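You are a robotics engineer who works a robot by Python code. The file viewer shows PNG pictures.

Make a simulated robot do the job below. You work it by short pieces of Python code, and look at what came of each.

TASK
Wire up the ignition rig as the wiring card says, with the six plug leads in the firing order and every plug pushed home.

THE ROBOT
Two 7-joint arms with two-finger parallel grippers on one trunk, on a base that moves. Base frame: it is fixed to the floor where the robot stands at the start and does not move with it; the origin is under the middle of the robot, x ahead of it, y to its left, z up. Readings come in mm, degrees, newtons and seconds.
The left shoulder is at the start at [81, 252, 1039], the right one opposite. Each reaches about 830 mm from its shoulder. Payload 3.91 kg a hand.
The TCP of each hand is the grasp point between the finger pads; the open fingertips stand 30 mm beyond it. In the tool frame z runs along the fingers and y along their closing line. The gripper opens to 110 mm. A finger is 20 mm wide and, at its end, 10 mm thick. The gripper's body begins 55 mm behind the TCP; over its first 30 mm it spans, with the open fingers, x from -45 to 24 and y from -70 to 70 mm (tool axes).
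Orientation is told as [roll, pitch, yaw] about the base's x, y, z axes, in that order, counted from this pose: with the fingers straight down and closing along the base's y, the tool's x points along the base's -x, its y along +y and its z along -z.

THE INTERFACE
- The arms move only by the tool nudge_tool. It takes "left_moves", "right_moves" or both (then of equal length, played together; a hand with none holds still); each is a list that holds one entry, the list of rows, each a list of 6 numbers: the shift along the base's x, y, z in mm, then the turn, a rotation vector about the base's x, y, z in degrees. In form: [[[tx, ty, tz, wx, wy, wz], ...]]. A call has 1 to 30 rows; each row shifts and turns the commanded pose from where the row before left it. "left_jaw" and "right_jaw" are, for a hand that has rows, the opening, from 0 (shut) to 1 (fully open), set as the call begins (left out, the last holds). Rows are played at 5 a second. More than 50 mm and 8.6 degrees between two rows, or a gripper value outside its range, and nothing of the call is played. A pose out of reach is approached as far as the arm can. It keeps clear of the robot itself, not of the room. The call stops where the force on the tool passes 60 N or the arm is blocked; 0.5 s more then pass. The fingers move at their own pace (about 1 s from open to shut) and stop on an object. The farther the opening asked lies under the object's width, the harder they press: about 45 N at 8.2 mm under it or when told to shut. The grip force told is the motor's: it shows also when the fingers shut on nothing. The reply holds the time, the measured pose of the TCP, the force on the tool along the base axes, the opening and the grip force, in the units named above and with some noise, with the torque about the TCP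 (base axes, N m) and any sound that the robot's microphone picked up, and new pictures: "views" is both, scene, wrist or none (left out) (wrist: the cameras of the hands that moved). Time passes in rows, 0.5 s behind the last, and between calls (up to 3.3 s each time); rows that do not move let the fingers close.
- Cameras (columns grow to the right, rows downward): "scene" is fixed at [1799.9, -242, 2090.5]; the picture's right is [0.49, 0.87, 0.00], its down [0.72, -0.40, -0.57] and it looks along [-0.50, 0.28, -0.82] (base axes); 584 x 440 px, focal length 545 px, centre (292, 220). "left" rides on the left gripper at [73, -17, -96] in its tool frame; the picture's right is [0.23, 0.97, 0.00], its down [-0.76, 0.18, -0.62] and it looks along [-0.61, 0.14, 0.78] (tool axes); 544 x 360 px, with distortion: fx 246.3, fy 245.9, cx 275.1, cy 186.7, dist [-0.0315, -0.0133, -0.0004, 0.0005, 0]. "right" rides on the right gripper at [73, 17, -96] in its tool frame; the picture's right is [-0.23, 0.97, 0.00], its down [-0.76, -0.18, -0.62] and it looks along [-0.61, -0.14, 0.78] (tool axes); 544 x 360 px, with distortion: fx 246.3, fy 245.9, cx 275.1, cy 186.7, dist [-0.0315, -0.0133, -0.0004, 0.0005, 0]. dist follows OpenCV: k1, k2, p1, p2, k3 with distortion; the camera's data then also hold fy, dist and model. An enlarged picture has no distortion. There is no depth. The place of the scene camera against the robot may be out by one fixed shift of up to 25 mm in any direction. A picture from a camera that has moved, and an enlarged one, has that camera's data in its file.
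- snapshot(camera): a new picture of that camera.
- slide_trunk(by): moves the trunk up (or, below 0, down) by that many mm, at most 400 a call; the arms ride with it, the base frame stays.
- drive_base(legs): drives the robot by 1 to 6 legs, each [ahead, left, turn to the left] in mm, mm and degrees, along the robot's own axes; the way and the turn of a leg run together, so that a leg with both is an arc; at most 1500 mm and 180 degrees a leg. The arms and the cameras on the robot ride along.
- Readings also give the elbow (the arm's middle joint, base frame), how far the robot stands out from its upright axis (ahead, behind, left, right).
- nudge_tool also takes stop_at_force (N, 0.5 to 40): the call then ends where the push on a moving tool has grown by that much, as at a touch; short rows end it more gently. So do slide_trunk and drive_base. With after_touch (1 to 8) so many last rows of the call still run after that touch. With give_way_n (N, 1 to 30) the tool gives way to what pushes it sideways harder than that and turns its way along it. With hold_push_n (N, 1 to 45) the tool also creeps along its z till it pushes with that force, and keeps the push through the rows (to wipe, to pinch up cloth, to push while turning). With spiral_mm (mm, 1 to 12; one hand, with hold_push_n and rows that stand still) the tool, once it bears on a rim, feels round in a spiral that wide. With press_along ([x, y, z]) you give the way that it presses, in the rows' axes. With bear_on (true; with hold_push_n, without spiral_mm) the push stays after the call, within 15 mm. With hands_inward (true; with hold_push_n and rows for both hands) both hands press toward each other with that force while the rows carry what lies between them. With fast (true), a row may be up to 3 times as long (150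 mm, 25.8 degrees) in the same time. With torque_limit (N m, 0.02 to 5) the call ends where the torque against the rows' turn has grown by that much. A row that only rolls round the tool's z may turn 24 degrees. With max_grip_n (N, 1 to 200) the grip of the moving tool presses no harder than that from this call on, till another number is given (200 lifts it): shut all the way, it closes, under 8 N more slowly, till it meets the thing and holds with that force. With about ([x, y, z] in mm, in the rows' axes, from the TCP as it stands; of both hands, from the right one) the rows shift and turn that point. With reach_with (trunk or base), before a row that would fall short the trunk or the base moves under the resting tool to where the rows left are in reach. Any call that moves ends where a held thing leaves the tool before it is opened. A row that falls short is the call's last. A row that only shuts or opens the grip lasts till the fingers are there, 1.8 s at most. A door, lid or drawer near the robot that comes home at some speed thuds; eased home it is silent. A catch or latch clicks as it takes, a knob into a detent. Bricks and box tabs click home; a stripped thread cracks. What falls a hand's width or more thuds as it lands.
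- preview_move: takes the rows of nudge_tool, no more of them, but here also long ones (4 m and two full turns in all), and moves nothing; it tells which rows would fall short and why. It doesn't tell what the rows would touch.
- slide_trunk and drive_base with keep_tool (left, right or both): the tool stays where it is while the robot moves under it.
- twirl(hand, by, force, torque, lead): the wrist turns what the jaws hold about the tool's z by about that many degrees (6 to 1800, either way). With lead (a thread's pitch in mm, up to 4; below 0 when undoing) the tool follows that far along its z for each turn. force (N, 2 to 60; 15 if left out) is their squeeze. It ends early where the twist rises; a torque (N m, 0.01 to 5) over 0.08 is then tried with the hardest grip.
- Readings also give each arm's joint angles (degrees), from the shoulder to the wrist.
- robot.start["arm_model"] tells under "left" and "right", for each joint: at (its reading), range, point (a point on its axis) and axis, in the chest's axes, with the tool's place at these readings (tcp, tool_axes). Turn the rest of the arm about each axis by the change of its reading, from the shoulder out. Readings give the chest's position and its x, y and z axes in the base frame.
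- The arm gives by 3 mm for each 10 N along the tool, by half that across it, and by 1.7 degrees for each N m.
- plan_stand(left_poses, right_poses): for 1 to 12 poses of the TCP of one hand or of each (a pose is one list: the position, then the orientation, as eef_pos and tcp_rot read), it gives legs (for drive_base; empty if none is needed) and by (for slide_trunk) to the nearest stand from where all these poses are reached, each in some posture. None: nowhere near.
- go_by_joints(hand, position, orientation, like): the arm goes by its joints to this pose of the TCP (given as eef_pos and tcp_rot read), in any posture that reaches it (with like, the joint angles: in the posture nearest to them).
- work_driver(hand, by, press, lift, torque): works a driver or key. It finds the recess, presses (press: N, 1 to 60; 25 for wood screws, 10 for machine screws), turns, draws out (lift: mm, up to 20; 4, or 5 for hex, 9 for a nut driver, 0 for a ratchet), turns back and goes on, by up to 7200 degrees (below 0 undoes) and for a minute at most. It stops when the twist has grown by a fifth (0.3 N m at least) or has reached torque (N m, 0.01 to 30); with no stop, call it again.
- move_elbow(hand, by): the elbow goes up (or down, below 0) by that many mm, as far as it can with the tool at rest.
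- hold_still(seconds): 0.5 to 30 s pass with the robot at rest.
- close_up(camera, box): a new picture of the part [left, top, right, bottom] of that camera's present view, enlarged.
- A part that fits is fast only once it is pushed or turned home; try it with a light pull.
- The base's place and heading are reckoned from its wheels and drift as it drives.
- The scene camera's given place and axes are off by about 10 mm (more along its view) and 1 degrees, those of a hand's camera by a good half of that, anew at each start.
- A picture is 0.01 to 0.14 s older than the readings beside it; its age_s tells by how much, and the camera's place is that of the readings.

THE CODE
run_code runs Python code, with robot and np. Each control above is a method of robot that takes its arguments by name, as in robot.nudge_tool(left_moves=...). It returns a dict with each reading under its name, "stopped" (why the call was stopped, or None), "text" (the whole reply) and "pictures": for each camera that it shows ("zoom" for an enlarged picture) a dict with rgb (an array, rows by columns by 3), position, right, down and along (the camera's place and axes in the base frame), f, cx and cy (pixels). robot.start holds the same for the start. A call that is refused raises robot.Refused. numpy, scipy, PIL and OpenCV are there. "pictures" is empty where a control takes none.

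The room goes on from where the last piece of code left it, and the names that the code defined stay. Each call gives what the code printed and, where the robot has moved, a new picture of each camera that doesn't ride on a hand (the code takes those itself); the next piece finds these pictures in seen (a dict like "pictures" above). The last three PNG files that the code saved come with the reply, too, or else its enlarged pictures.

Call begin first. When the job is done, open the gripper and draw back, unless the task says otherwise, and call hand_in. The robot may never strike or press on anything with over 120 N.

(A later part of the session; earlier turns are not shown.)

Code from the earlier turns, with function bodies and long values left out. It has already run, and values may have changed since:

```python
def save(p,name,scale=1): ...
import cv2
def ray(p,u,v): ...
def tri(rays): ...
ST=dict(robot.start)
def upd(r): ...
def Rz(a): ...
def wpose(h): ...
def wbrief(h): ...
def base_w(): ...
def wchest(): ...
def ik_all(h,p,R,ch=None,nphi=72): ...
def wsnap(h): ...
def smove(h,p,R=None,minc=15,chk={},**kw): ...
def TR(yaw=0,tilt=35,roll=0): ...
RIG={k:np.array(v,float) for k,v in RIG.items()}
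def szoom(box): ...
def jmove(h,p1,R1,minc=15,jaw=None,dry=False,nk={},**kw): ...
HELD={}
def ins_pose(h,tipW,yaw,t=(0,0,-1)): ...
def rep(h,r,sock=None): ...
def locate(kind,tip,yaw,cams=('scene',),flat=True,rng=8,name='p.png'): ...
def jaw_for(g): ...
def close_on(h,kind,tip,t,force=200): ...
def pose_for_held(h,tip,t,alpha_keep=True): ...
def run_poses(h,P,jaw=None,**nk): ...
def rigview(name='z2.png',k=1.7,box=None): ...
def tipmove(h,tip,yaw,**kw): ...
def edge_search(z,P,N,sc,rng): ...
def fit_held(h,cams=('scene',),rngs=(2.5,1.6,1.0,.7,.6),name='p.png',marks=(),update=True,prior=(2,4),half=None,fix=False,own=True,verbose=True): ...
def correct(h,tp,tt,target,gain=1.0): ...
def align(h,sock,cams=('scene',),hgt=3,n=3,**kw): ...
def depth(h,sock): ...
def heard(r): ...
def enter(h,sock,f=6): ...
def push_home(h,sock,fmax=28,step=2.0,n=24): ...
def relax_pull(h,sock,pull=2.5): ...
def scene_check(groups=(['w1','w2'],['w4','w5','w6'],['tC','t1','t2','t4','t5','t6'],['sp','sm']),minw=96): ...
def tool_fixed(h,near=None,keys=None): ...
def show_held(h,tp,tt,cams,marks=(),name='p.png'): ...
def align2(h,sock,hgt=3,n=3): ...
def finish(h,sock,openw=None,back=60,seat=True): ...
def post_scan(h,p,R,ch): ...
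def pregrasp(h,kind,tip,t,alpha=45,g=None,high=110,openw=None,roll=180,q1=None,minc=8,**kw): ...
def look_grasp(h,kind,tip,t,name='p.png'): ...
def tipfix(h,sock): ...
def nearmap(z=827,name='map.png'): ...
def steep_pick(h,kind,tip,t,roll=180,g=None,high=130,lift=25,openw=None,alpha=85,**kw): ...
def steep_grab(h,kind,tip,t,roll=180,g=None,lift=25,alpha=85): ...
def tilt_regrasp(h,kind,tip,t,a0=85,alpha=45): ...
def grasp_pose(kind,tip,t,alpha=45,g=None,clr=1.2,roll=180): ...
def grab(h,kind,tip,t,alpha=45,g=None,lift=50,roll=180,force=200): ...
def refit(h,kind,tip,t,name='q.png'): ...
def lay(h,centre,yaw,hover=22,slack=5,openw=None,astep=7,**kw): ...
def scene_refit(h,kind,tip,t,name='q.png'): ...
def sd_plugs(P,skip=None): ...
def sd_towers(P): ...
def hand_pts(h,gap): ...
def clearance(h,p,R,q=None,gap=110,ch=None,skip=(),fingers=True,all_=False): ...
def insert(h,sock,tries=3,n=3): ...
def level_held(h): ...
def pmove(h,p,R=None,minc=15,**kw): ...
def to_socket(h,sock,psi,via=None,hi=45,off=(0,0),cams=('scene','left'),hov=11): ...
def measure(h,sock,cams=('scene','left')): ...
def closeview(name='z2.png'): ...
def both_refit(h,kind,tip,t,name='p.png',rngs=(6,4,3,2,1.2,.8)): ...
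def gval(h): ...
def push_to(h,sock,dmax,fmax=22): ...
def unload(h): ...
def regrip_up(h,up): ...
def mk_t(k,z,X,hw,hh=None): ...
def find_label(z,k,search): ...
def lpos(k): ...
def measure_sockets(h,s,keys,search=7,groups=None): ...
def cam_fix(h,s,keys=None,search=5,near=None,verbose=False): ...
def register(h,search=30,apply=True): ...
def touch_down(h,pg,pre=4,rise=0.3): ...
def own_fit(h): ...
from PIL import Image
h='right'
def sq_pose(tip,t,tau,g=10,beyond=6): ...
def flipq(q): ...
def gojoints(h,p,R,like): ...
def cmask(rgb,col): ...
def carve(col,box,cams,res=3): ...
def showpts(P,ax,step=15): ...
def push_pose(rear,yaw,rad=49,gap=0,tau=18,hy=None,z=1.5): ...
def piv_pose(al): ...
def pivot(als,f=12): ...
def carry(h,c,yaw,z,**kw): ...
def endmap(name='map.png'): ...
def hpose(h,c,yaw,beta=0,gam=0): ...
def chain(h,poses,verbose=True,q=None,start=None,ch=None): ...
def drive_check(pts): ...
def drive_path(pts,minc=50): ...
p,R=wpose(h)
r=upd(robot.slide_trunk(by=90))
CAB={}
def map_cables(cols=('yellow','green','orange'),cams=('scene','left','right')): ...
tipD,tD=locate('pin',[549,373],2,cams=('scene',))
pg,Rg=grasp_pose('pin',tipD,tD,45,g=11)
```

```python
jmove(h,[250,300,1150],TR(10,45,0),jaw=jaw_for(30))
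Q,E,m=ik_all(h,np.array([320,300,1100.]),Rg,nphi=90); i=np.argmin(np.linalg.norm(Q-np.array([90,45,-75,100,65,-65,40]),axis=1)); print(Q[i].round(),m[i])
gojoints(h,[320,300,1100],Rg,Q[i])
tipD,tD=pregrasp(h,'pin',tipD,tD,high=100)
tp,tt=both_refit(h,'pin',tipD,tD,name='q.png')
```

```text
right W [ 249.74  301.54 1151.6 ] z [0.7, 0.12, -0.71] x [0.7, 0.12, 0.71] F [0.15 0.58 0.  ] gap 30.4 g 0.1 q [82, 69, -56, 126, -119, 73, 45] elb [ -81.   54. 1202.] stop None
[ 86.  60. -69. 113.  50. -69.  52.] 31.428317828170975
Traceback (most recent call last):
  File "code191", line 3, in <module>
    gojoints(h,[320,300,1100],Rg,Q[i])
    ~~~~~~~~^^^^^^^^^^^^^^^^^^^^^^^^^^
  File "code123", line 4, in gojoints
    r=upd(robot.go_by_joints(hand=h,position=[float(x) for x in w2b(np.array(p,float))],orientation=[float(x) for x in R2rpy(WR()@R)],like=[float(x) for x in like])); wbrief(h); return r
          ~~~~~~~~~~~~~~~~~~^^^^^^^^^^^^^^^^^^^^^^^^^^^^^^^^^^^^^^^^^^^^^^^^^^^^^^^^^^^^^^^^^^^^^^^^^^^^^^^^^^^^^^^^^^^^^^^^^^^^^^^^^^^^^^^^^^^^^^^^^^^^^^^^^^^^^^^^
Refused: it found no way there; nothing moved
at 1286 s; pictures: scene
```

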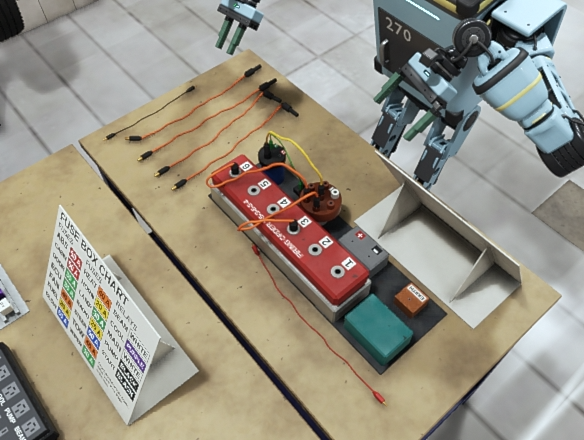

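```python
def flip_here(h):
    p,R=wpose(h); return gojoints(h,p,R,flipq(ST[h+'_joint angles']))
smove(h,[270,300,1150],TR(10,58,0)); flip_here(h)
jmove(h,[320,300,1100],Rg,q1=[86,60,-69,113,50,-69,52])
tipD,tD=pregrasp(h,'pin',tipD,tD,high=100)
tp,tt=both_refit(h,'pin',tipD,tD,name='q.png')
```

```text
right W [ 270.13  298.14 1148.  ] z [0.83, 0.15, -0.53] x [0.53, 0.1, 0.85] F [ 1.38  0.17 -0.4 ] gap 30.4 g 0.0 q [75, 71, -56, 127, -134, 60, 50] elb [ -89.   49. 1192.] stop None
right W [ 269.5   297.68 1147.1 ] z [0.84, 0.15, -0.53] x [0.52, 0.09, 0.85] F [ 0.51 -0.85 -0.6 ] gap 30.4 g 0.1 q [76, 71, -56, 127, 46, -59, -129] elb [ -95.   48. 1193.] stop None
right W [ 321.31  300.68 1099.7 ] z [0.71, 0.03, -0.71] x [-0.71, -0.03, -0.71] F [-0.17 -0.27  0.  ] gap 30.4 g 0.1 q [55, 40, -24, 112, 36, -89, 30] elb [ -23.  147. 1064.] stop None
grasp clearance (37.5, 'engine', [-24.0, 70.0, -55.0])
right W [500.85 371.56 949.5 ] z [0.71, 0.02, -0.7] x [-0.7, -0.02, -0.71] F [-0.56 -0.17 -0.3 ] gap 30.4 g 0.0 q [68, 13, -35, 52, 22, -53, 19] elb [  64.  294. 1070.] stop None
right W [499.47 372.21 871.4 ] z [0.7, 0.03, -0.71] x [-0.71, -0.03, -0.7] F [-0.39  0.1  -0.3 ] gap 30.4 g 0.0 q [67, 9, -36, 37, 23, -40, 15] elb [  66.  319. 1063.] stop None
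lateral 1.2 dz -0.8 dyaw -0.1 [(98, 92)]
refit [548.6  373.79 828.01] yaw 1.3 moved [-0.12 -0.56 -0.  ] [(90, 25), (100, 71)] body centre in tool [17.09  0.06 45.1 ]
at 1301 s; pictures: scene, p.png, q.png
```

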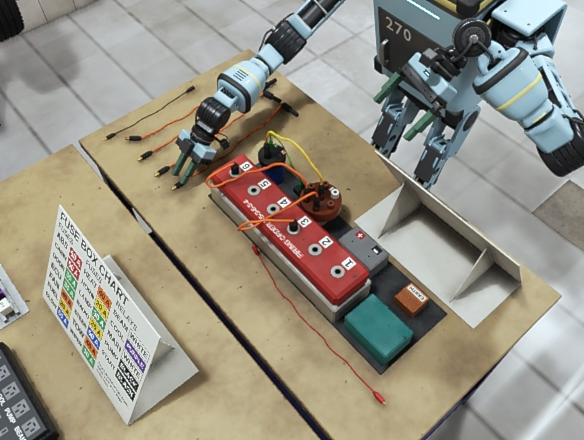

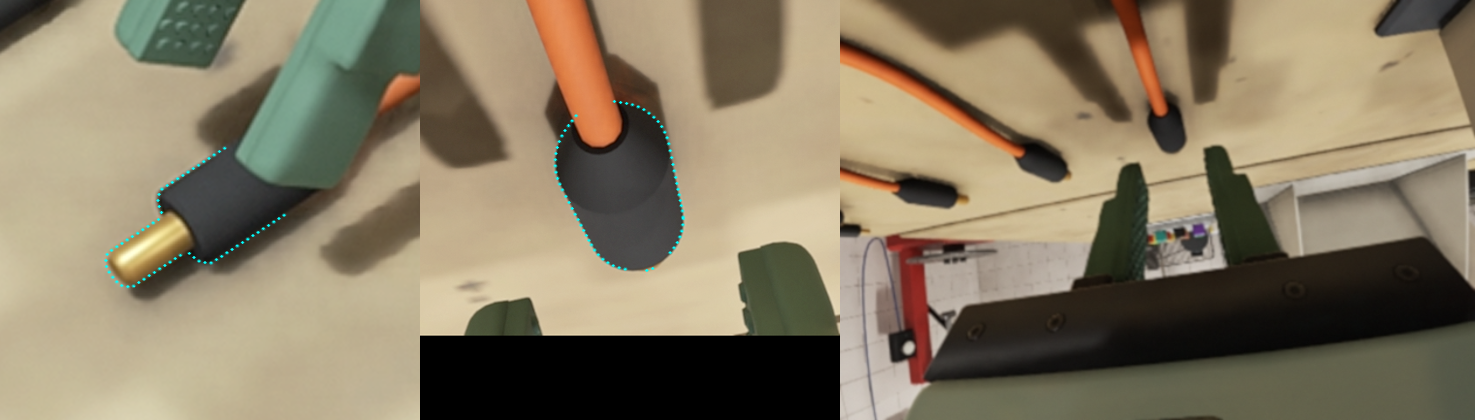

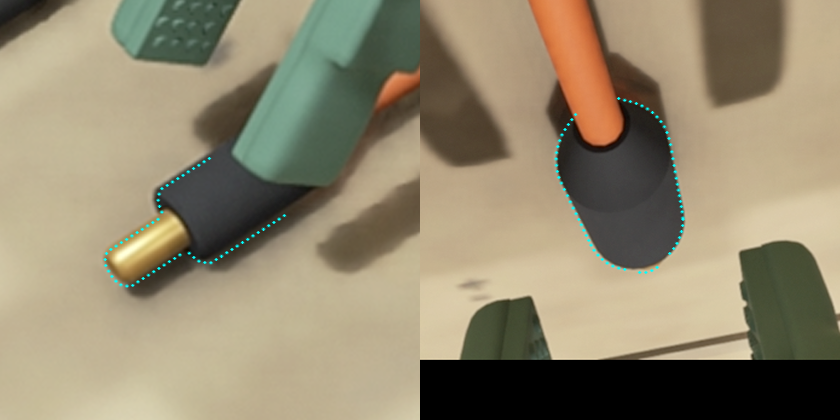

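```python
grab(h,'pin',(tipD+tp)/2,tD,lift=40); print(gval(h))
p,R=wpose(h); smove(h,[400,370,1060],R,step=22); smove(h,[270,400,1170],R,step=22)
p1,R1=ins_pose(h,[220,470,1130],25)
Q,E,m=ik_all(h,p1,R1,nphi=90); i=np.argmin(np.linalg.norm(Q-np.array([85,45,-70,120,55,-75,-110]),axis=1)); print(Q[i].round(),m[i])
print(jmove(h,p1,R1,q1=Q[i],dry=True,step=20,astep=6))
```

```text
touch True [ 0.15 -0.43 -0.68] F [-0.17  0.15  0.9 ]
closed gap 15.3 g 45.1 [-19.47   0.    48.49] [-0.71  0.    0.7 ]
gap 15.2
10.848830320718363
right W [ 399.34  371.11 1062.1 ] z [0.7, 0.03, -0.71] x [-0.71, -0.03, -0.7] F [-0.02  0.73 -0.4 ] gap 15.2 g 44.4 q [61, 24, -30, 93, 24, -83, 27] elb [  26.  232. 1048.] stop None
right W [ 271.72  398.3  1167.7 ] z [0.7, 0.03, -0.71] x [-0.71, -0.03, -0.7] F [0.12 0.07 0.1 ] gap 15.2 g 45.1 q [66, 28, -29, 122, 33, -111, 40] elb [  38.  209. 1077.] stop None
[  96.   50.  -67.  134.   62.  -80. -124.] 10.384632999486485
{'ok': True, 'clear': (184.7, 'plugs', [-10.0, 18.0, 30.0]), 'other': 275, 'margin': 6, 'jump': 7, 'q1': [96, 50, -67, 134, 62, -80, -124], 'n': 33}
{'ok': True, 'clear': (184.7, 'plugs', [-10.0, 18.0, 30.0]), 'other': 275, 'margin': 6, 'jump': 7, 'q1': [96, 50, -67, 134, 62, -80, -124], 'n': 33}
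at 1312 s; pictures: scene
```

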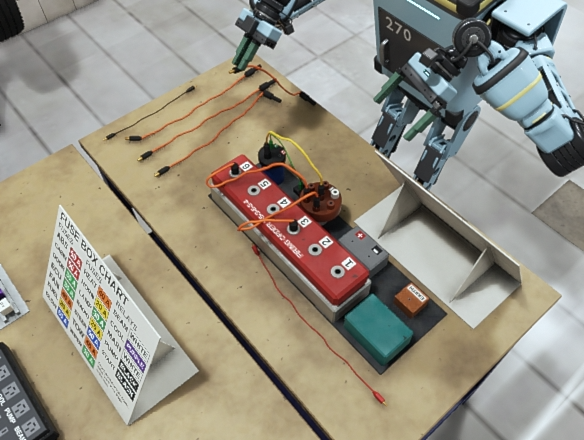

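```python
save(szoom([220,30,350,130]),'z2.png',1.5); save(wsnap('left'),'l.png',2)
```

```text
at 1312 s; pictures: z2.png, l.png
```

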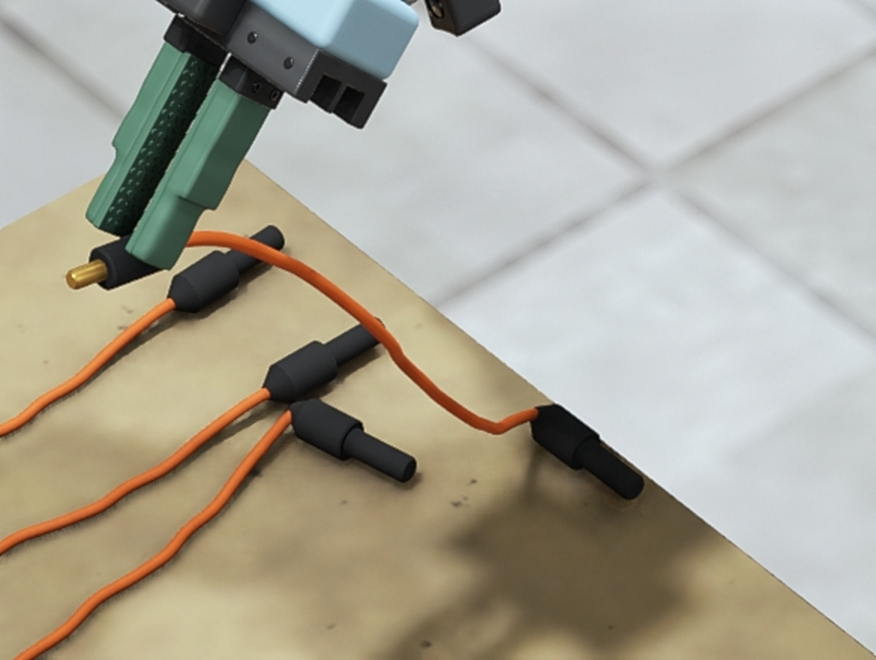

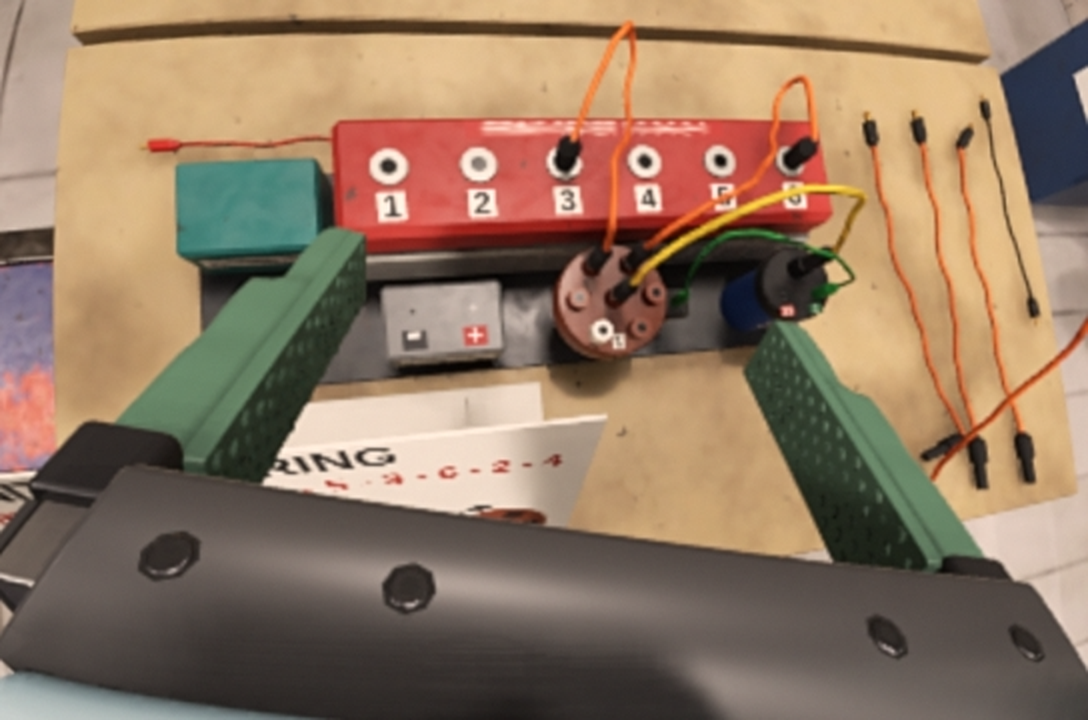

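```python
p,R=wpose(h); pmove(h,[350,440,1215],R,step=15); robot.hold_still(seconds=1)
save(szoom([190,20,350,140]),'z2.png',1.5)
```

```text
right W [ 350.75  440.84 1216.4 ] z [0.7, 0.03, -0.71] x [-0.71, -0.03, -0.7] F [-0.44  0.32 -1.3 ] gap 15.2 g 44.5 q [82, 22, -39, 101, 35, -104, 40] elb [  84.  244. 1146.] stop None
at 1315 s; pictures: scene, z2.png
```

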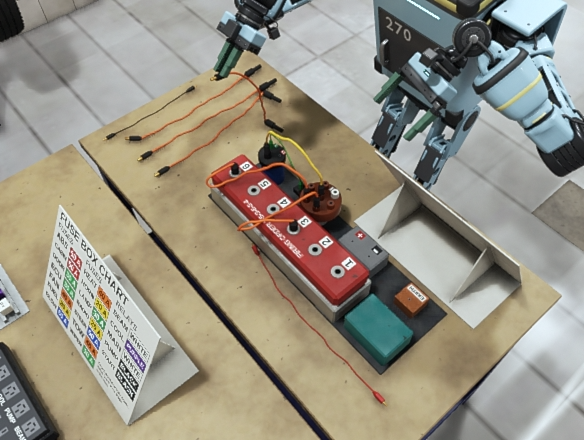

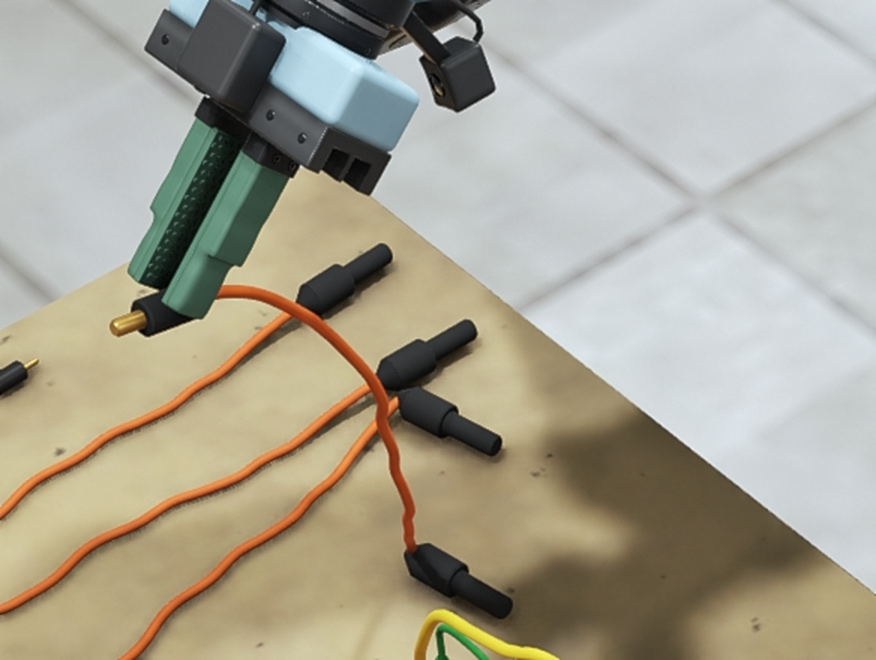

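```python
def toins(h,tip,psi,like,**kw):
    p1,R1=ins_pose(h,tip,psi); Q,E,m=ik_all(h,p1,R1,nphi=90); i=np.argmin(np.linalg.norm(Q-np.array(like),axis=1)+5*np.maximum(0,12-m))
    kw.setdefault('step',20); kw.setdefault('astep',6); return jmove(h,p1,R1,q1=Q[i],**kw)
toins(h,[280,490,1150],20,[90,40,-70,115,55,-80,-115])
save(szoom([190,20,350,140]),'z2.png',1.5)
tipmove(h,[215,610,1090],20,step=18); tipmove(h,[220,665,1010],20,step=15)
closeview('z3.png')
for psi in (0,10,20,30): p1,R1=ins_pose(h,RIG['t2']-[0,0,16],psi); print(psi,clearance(h,p1,R1,gap=22,all_=True))
```

```text
right W [ 259.64  483.97 1197.1 ] z [0.66, 0.25, -0.71] x [0.67, 0.24, 0.71] F [ 0.19 -0.05  0.  ] gap 15.2 g 44.6 q [103, 42, -72, 120, 61, -80, -123] elb [  47.  153. 1247.] stop None
right W [ 196.5   604.72 1136.9 ] z [0.67, 0.24, -0.7] x [0.66, 0.24, 0.71] F [-0.48  0.12 -1.2 ] gap 15.2 g 45.0 q [100, 22, -81, 125, 48, -90, -101] elb [ 101.  253. 1229.] stop None
right W [ 202.27  655.35 1059.3 ] z [0.67, 0.24, -0.7] x [0.66, 0.24, 0.71] F [ 0.    0.41 -0.2 ] gap 15.2 g 45.0 q [93, 14, -90, 117, 36, -86, -97] elb [ 109.  304. 1185.] stop None
0 [(4.7, 'towers', [-10.0, -11.0, 30.0]), (7.3, 'plugs', [10.0, -22.0, 20.0]), (19.7, 'cap', [-10.0, -11.0, 30.0])]
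10 [(4.7, 'towers', [-10.0, 11.0, 30.0]), (7.8, 'plugs', [10.0, -21.0, 30.0]), (19.7, 'cap', [-10.0, -11.0, 30.0])]
20 [(4.7, 'towers', [-10.0, -11.0, 30.0]), (6.9, 'plugs', [10.0, -21.0, 30.0]), (19.7, 'cap', [-10.0, -11.0, 30.0])]
30 [(4.7, 'towers', [-10.0, 11.0, 30.0]), (7.7, 'plugs', [10.0, -21.0, 30.0]), (19.7, 'cap', [-10.0, -11.0, 30.0])]
at 1330 s; pictures: scene, z2.png, z3.png
```

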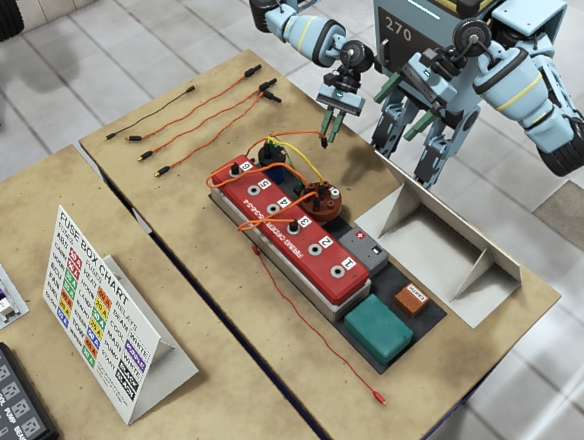

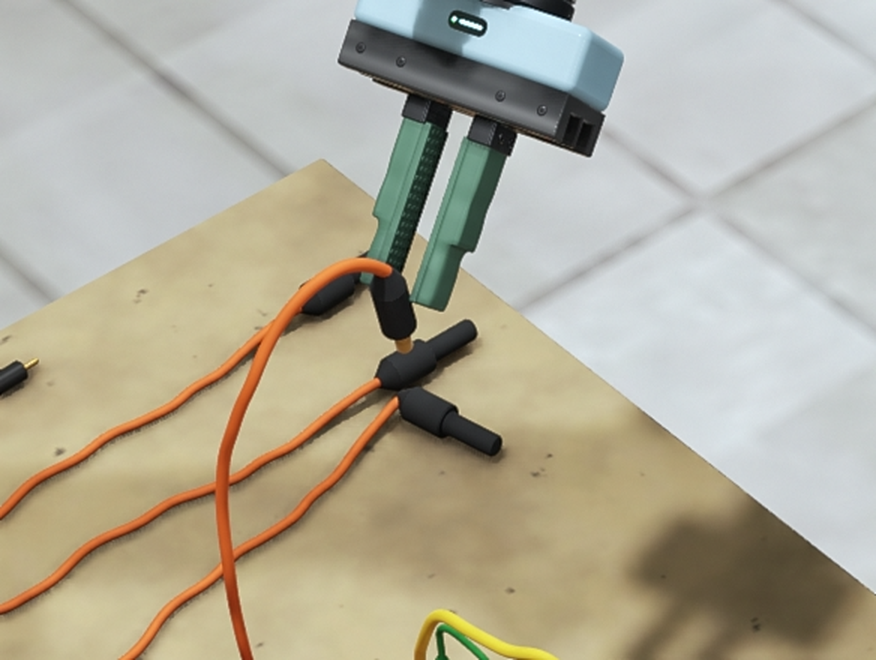

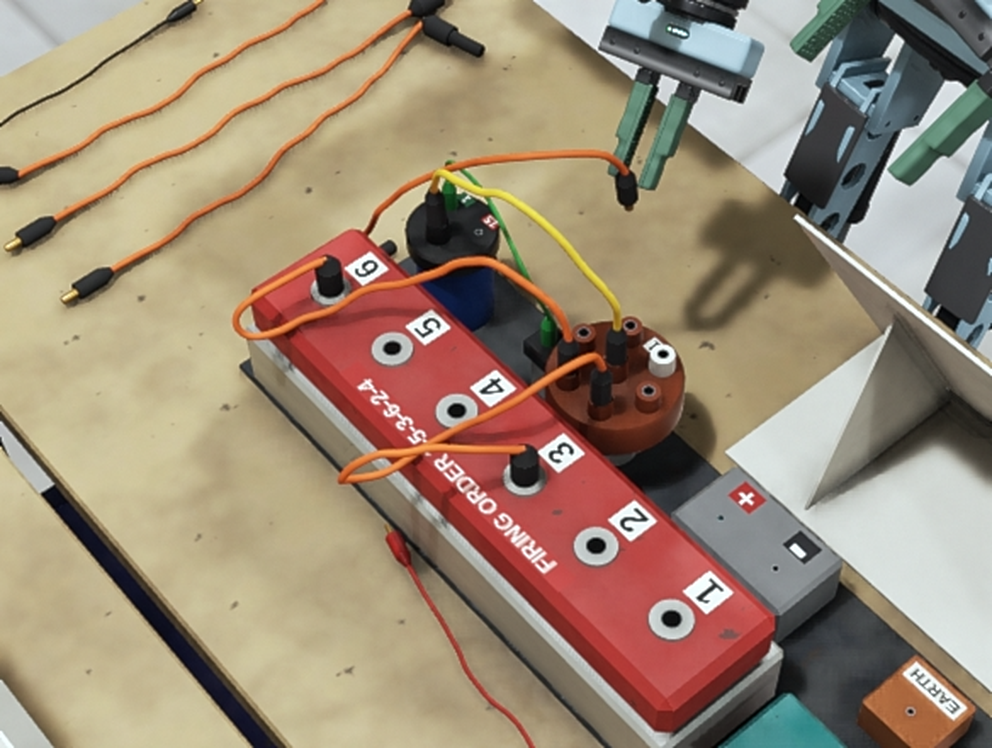

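```python
tipmove(h,[110,640,1000],35,step=15); tipmove(h,[50,660,940],50,step=15)
nearmap(); save(wsnap('left'),'l.png',2)
```

```text
right W [  91.98  629.48 1048.4 ] z [0.58, 0.41, -0.7] x [0.57, 0.4, 0.71] F [ 0.41 -0.41 -0.7 ] gap 15.2 g 44.8 q [92, 20, -94, 139, 32, -87, -97] elb [  98.  265. 1173.] stop None
right W [ 36.05 642.07 987.9 ] z [0.46, 0.54, -0.7] x [0.45, 0.54, 0.71] F [ 0.56 -0.24  0.4 ] gap 15.2 g 45.2 q [86, 20, -105, 141, 20, -77, -103] elb [  89.  265. 1136.] stop None
at 1338 s; pictures: scene, map.png, l.png
```

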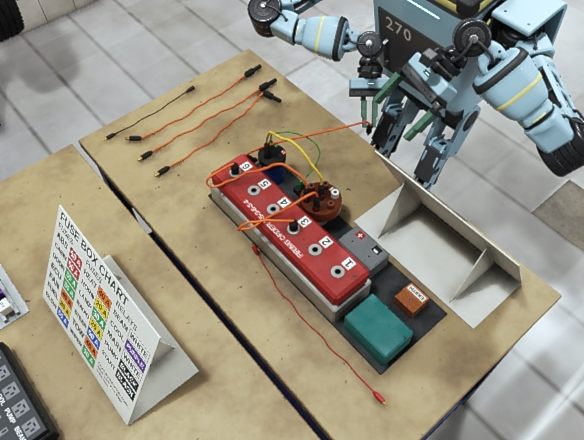

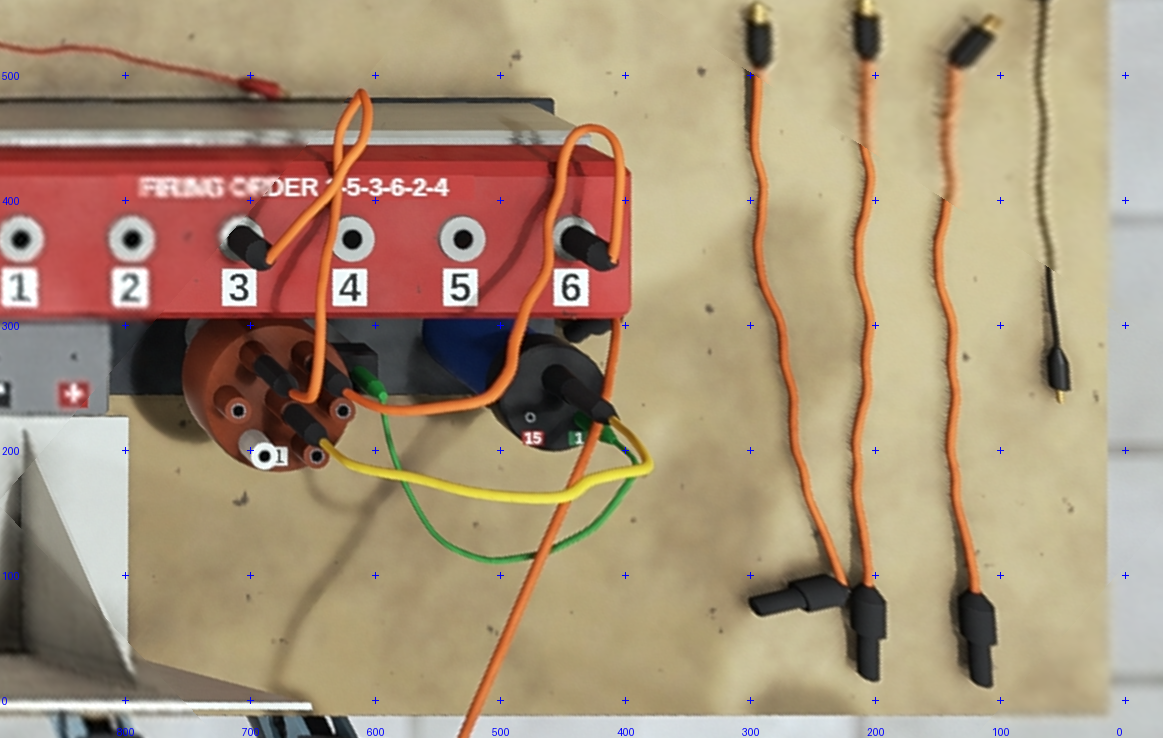

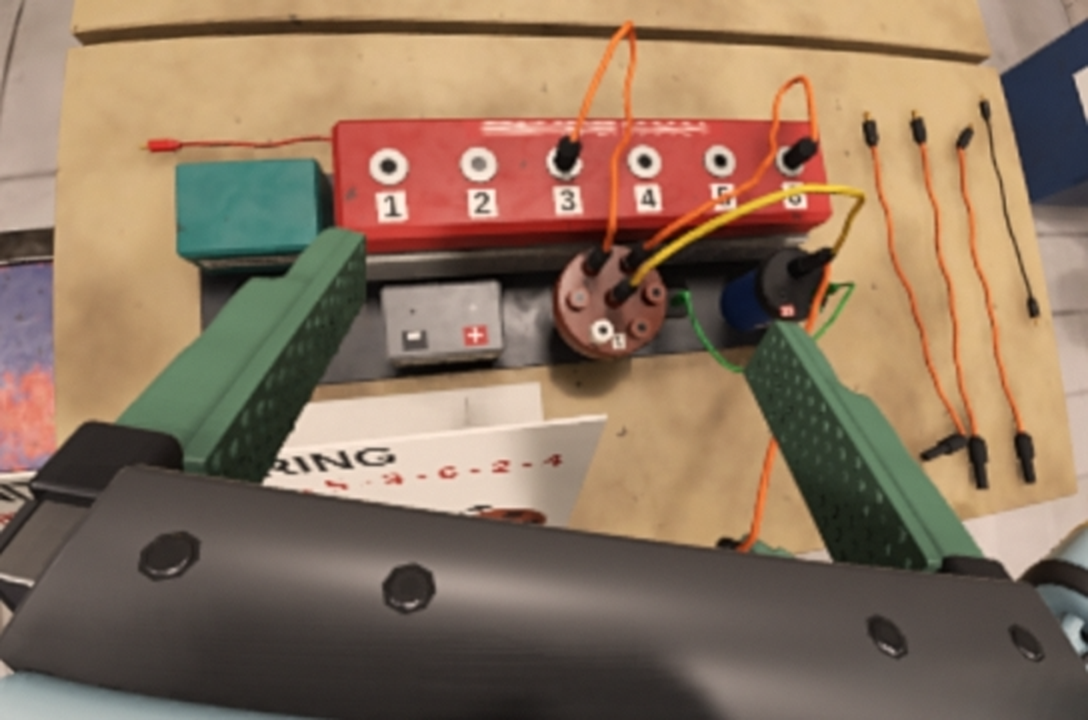

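```python
tipmove(h,[130,590,1040],30,step=15); tipmove(h,[230,480,1150],15,step=15); tipmove(h,[250,440,1200],5,step=15)
robot.hold_still(seconds=1); closeview(); save(wsnap('left'),'l.png',2)
```

```text
right W [ 112.35  581.12 1086.7 ] z [0.61, 0.36, -0.71] x [0.61, 0.35, 0.71] F [-0.05 -0.19 -0.8 ] gap 15.2 g 45.2 q [97, 29, -89, 142, 41, -86, -97] elb [  88.  219. 1210.] stop None
right W [ 208.25  474.89 1198.3 ] z [0.69, 0.18, -0.71] x [0.68, 0.18, 0.71] F [-0.29  0.07 -0.6 ] gap 15.2 g 45.1 q [109, 45, -77, 131, 62, -86, -109] elb [  36.  143. 1272.] stop None
right W [ 231.36  436.97 1248.2 ] z [0.71, 0.06, -0.71] x [0.7, 0.06, 0.71] F [ 0.43 -0.73 -1.3 ] gap 15.2 g 45.0 q [114, 46, -74, 124, 66, -92, -109] elb [  30.  136. 1294.] stop None
at 1349 s; pictures: scene, z2.png, l.png
```

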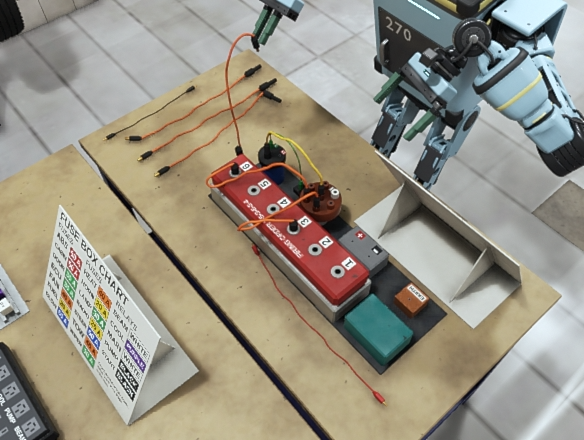

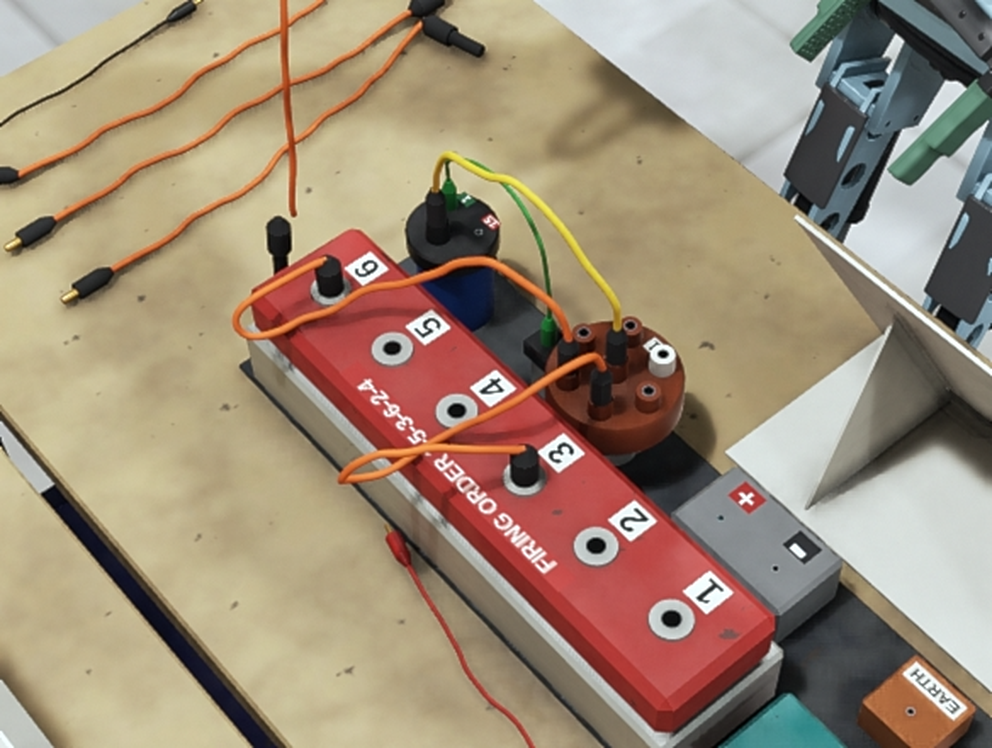

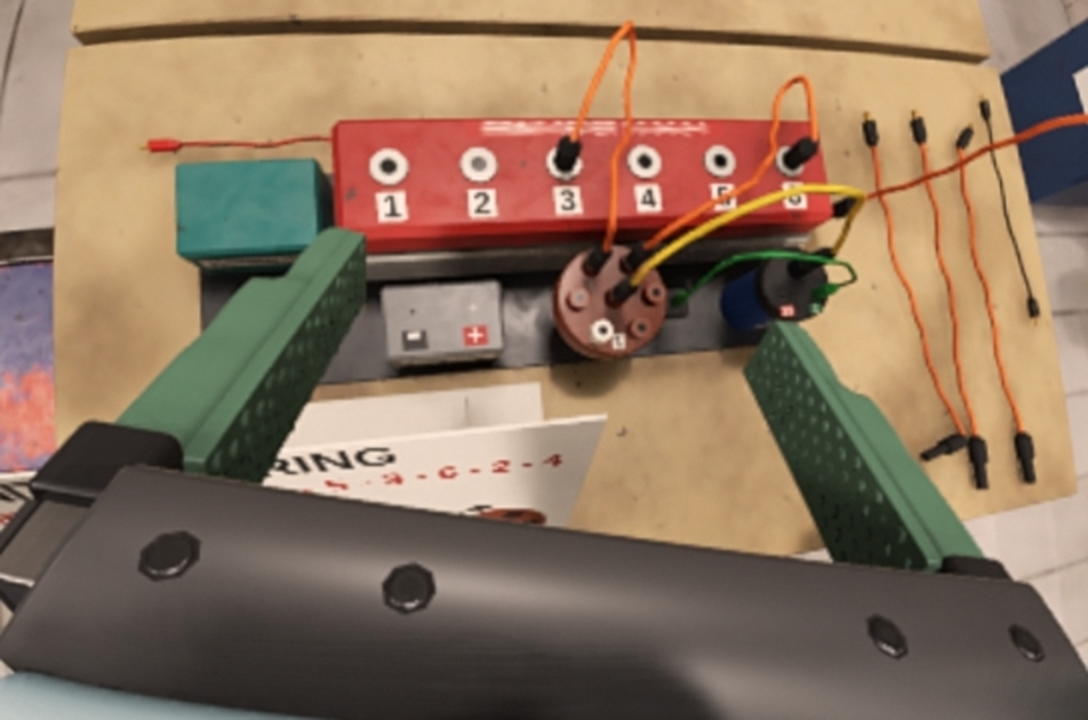

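```python
def rolled(h,tip,psi,ang):
    p1,R1=ins_pose(h,tip,psi); R2=R1@Rz(ang); return np.array(tip,float)-R2@HELD[h]['tip'],R2
pmove(h,*rolled(h,[255,440,1250],5,40),step=10,astep=4)
pmove(h,*rolled(h,[240,480,1290],5,85),step=10,astep=4); robot.hold_still(seconds=3)
save(szoom([190,20,350,180]),'z2.png',1.5); save(wsnap('left'),'l.png',2)
```

```text
right W [ 232.57  425.83 1293.4 ] z [0.71, 0.06, -0.7] x [0.59, -0.59, 0.55] F [-0.17  0.15 -0.9 ] gap 15.2 g 45.2 q [114, 44, -66, 120, 70, -97, -75] elb [  33.  140. 1299.] stop None
right W [ 208.47  457.81 1326.9 ] z [0.71, 0.07, -0.7] x [0.15, -0.99, 0.06] F [ 0.36 -0.19 -0.7 ] gap 15.2 g 44.6 q [118, 38, -65, 119, 74, -102, -25] elb [  44.  169. 1328.] stop None
at 1363 s; pictures: scene, z2.png, l.png
```

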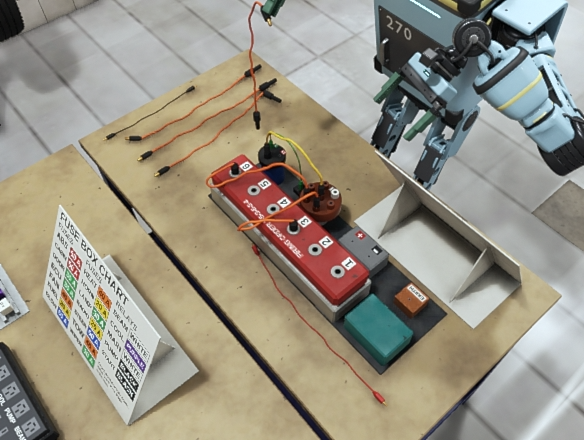

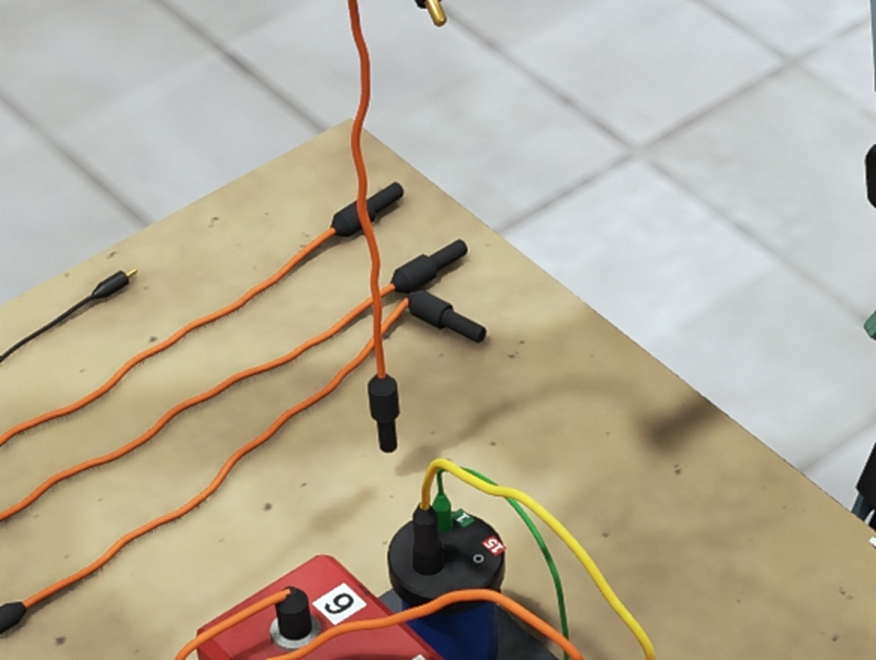

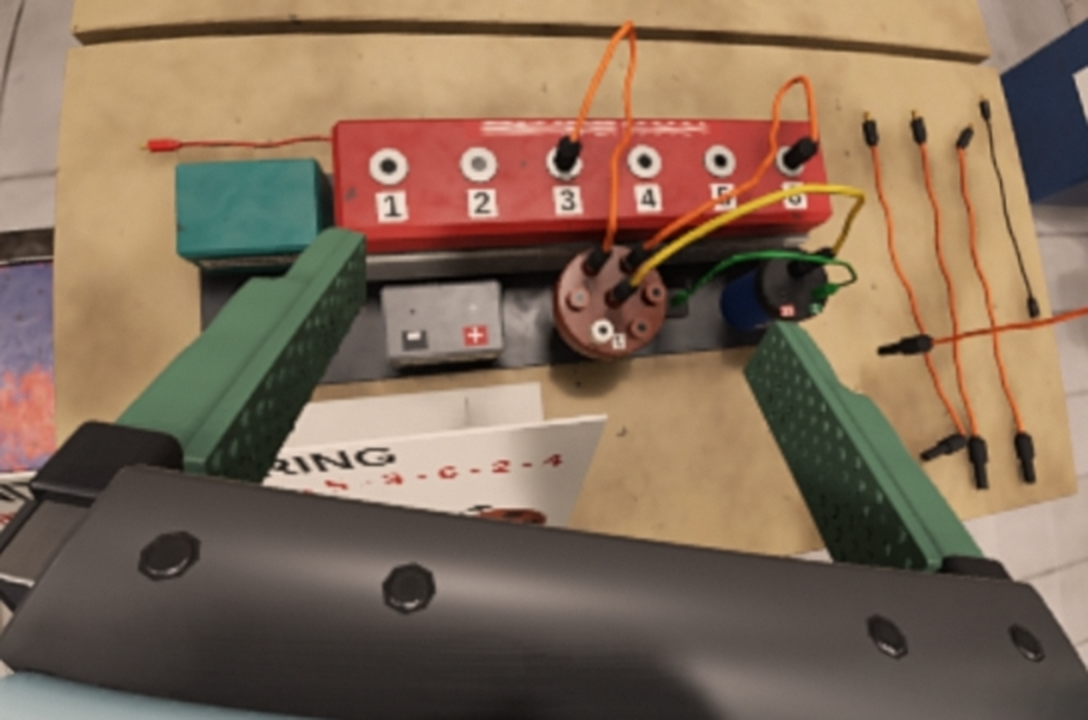

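```python
sc=szoom([190,20,350,180]); sl=wsnap('left'); X,e=tri([ray(sc,388/1.5,448/1.5),ray(sl,440,175)]); print(X,e)
pmove(h,*rolled(h,[150,530,1290],5,100),step=10,astep=4); robot.hold_still(seconds=2)
pmove(h,*rolled(h,[150,560,1215],5,100),step=10,astep=4)
pmove(h,*rolled(h,[150,630,1090],10,90),step=12,astep=4)
pmove(h,*rolled(h,[160,670,990],15,70),step=12,astep=4)
nearmap()
```

```text
[225.53 372.66 857.78] [2.0, 2.0]
right W [ 116.02  506.65 1322.4 ] z [0.71, 0.06, -0.7] x [-0.03, -0.99, -0.13] F [ 0.05  0.19 -0.5 ] gap 15.2 g 45.2 q [135, 34, -74, 130, 87, -100, 11] elb [  26.  194. 1400.] stop None
right W [ 113.82  538.77 1245.7 ] z [0.71, 0.06, -0.7] x [-0.03, -0.99, -0.12] F [ 0.53 -0.75  0.9 ] gap 15.2 g 44.8 q [129, 27, -81, 136, 77, -99, 22] elb [  58.  229. 1375.] stop None
right W [ 120.92  605.67 1125.  ] z [0.7, 0.12, -0.71] x [0.17, -0.99, -0.0] F [-0.17  0.15 -1.8 ] gap 15.2 g 45.1 q [118, 14, -98, 134, 56, -93, 22] elb [ 104.  303. 1324.] stop None
right W [ 135.11  643.03 1027.  ] z [0.69, 0.19, -0.7] x [0.48, -0.84, 0.24] F [-0.82  0.83 -0.1 ] gap 15.2 g 44.6 q [113, 6, -113, 126, 41, -83, 7] elb [ 116.  350. 1288.] stop None
at 1377 s; pictures: scene, map.png
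```

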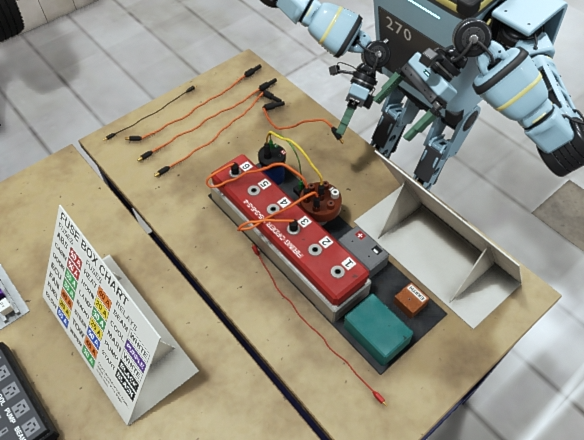

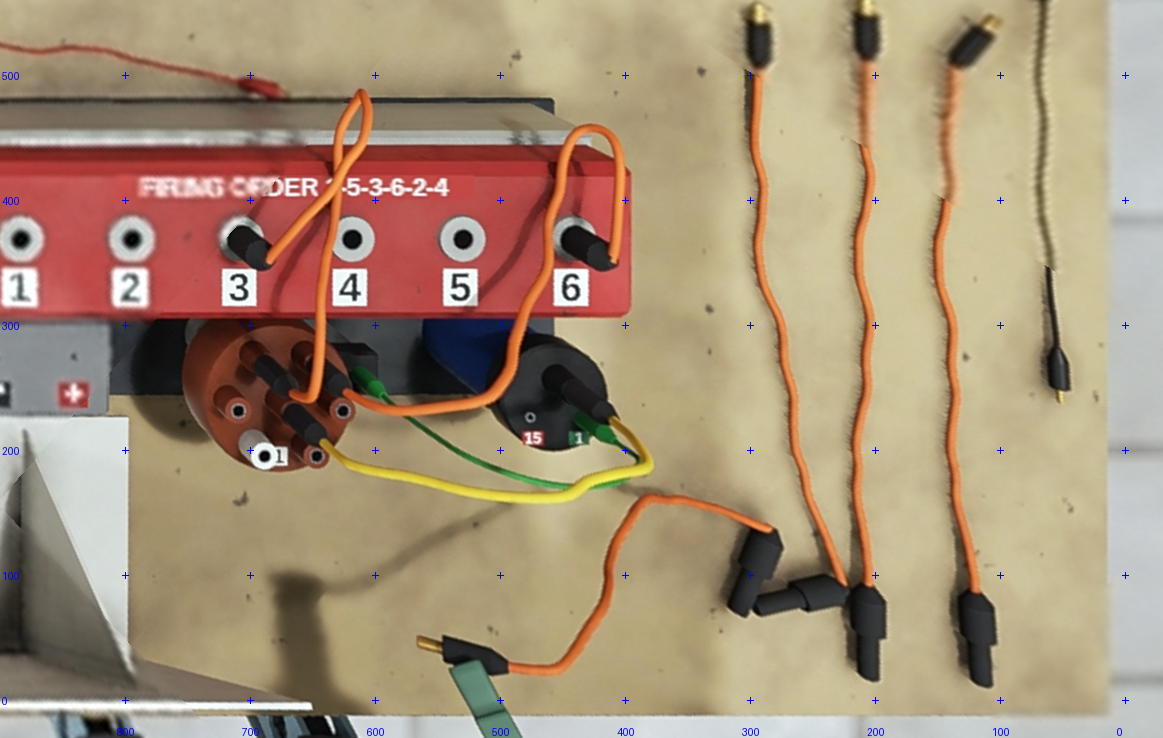

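```python
pmove(h,*rolled(h,[170,690,975],15,35),step=12,astep=4); pmove(h,*rolled(h,[190,690,970],15,0),step=12,astep=4)
tp,tt=to_socket(h,'t2',15,via=[[250,680,975]],hi=26); closeview()
```

```text
right W [ 152.04  674.13 1023.  ] z [0.69, 0.18, -0.7] x [0.71, -0.4, 0.58] F [ 0.83  1.23 -0.5 ] gap 15.2 g 45.0 q [121, -2, -119, 118, 46, -73, -24] elb [ 102.  393. 1324.] stop None
right W [ 170.38  683.01 1015.3 ] z [0.69, 0.18, -0.7] x [0.68, 0.18, 0.71] F [-0.27  0.58 -0.1 ] gap 15.2 g 44.9 q [127, -8, -125, 114, 49, -64, -54] elb [  89.  422. 1357.] stop None
home clearance [(4.9, 'towers', [-10.0, -12.0, 30.0]), (6.8, 'plugs', [10.0, -22.0, 30.0]), (19.7, 'cap', [-10.0, -12.0, 30.0])]
right W [ 231.45  673.25 1023.7 ] z [0.69, 0.18, -0.7] x [0.68, 0.18, 0.71] F [-0.19  0.46 -0.4 ] gap 15.2 g 44.5 q [127, -4, -127, 106, 50, -56, -62] elb [  92.  405. 1357.] stop None
right W [ 272.09  688.77 1016.1 ] z [0.68, 0.18, -0.71] x [0.69, 0.18, 0.7] F [-0.27 -0.24  0.5 ] gap 15.2 g 45.3 q [123, -5, -126, 96, 53, -53, -71] elb [ 101.  406. 1328.] stop None
right W [ 272.28  687.89 1000.3 ] z [0.68, 0.19, -0.7] x [0.68, 0.19, 0.71] F [ 0.65 -0.27  0.6 ] gap 15.2 g 45.0 q [121, -5, -127, 96, 49, -53, -69] elb [ 103.  407. 1319.] stop None
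held right tip [-20.53   1.27  51.8 ] t [-73.21  -0.08  68.12] d [-0.39 -0.15 -0.2 ] | tilt [-1.6  -0.49] [(62, 38), (25, 0), (55, 10)]
offset [-0.8  -1.37  6.7 ]
at 1387 s; pictures: scene, p.png, z2.png
```

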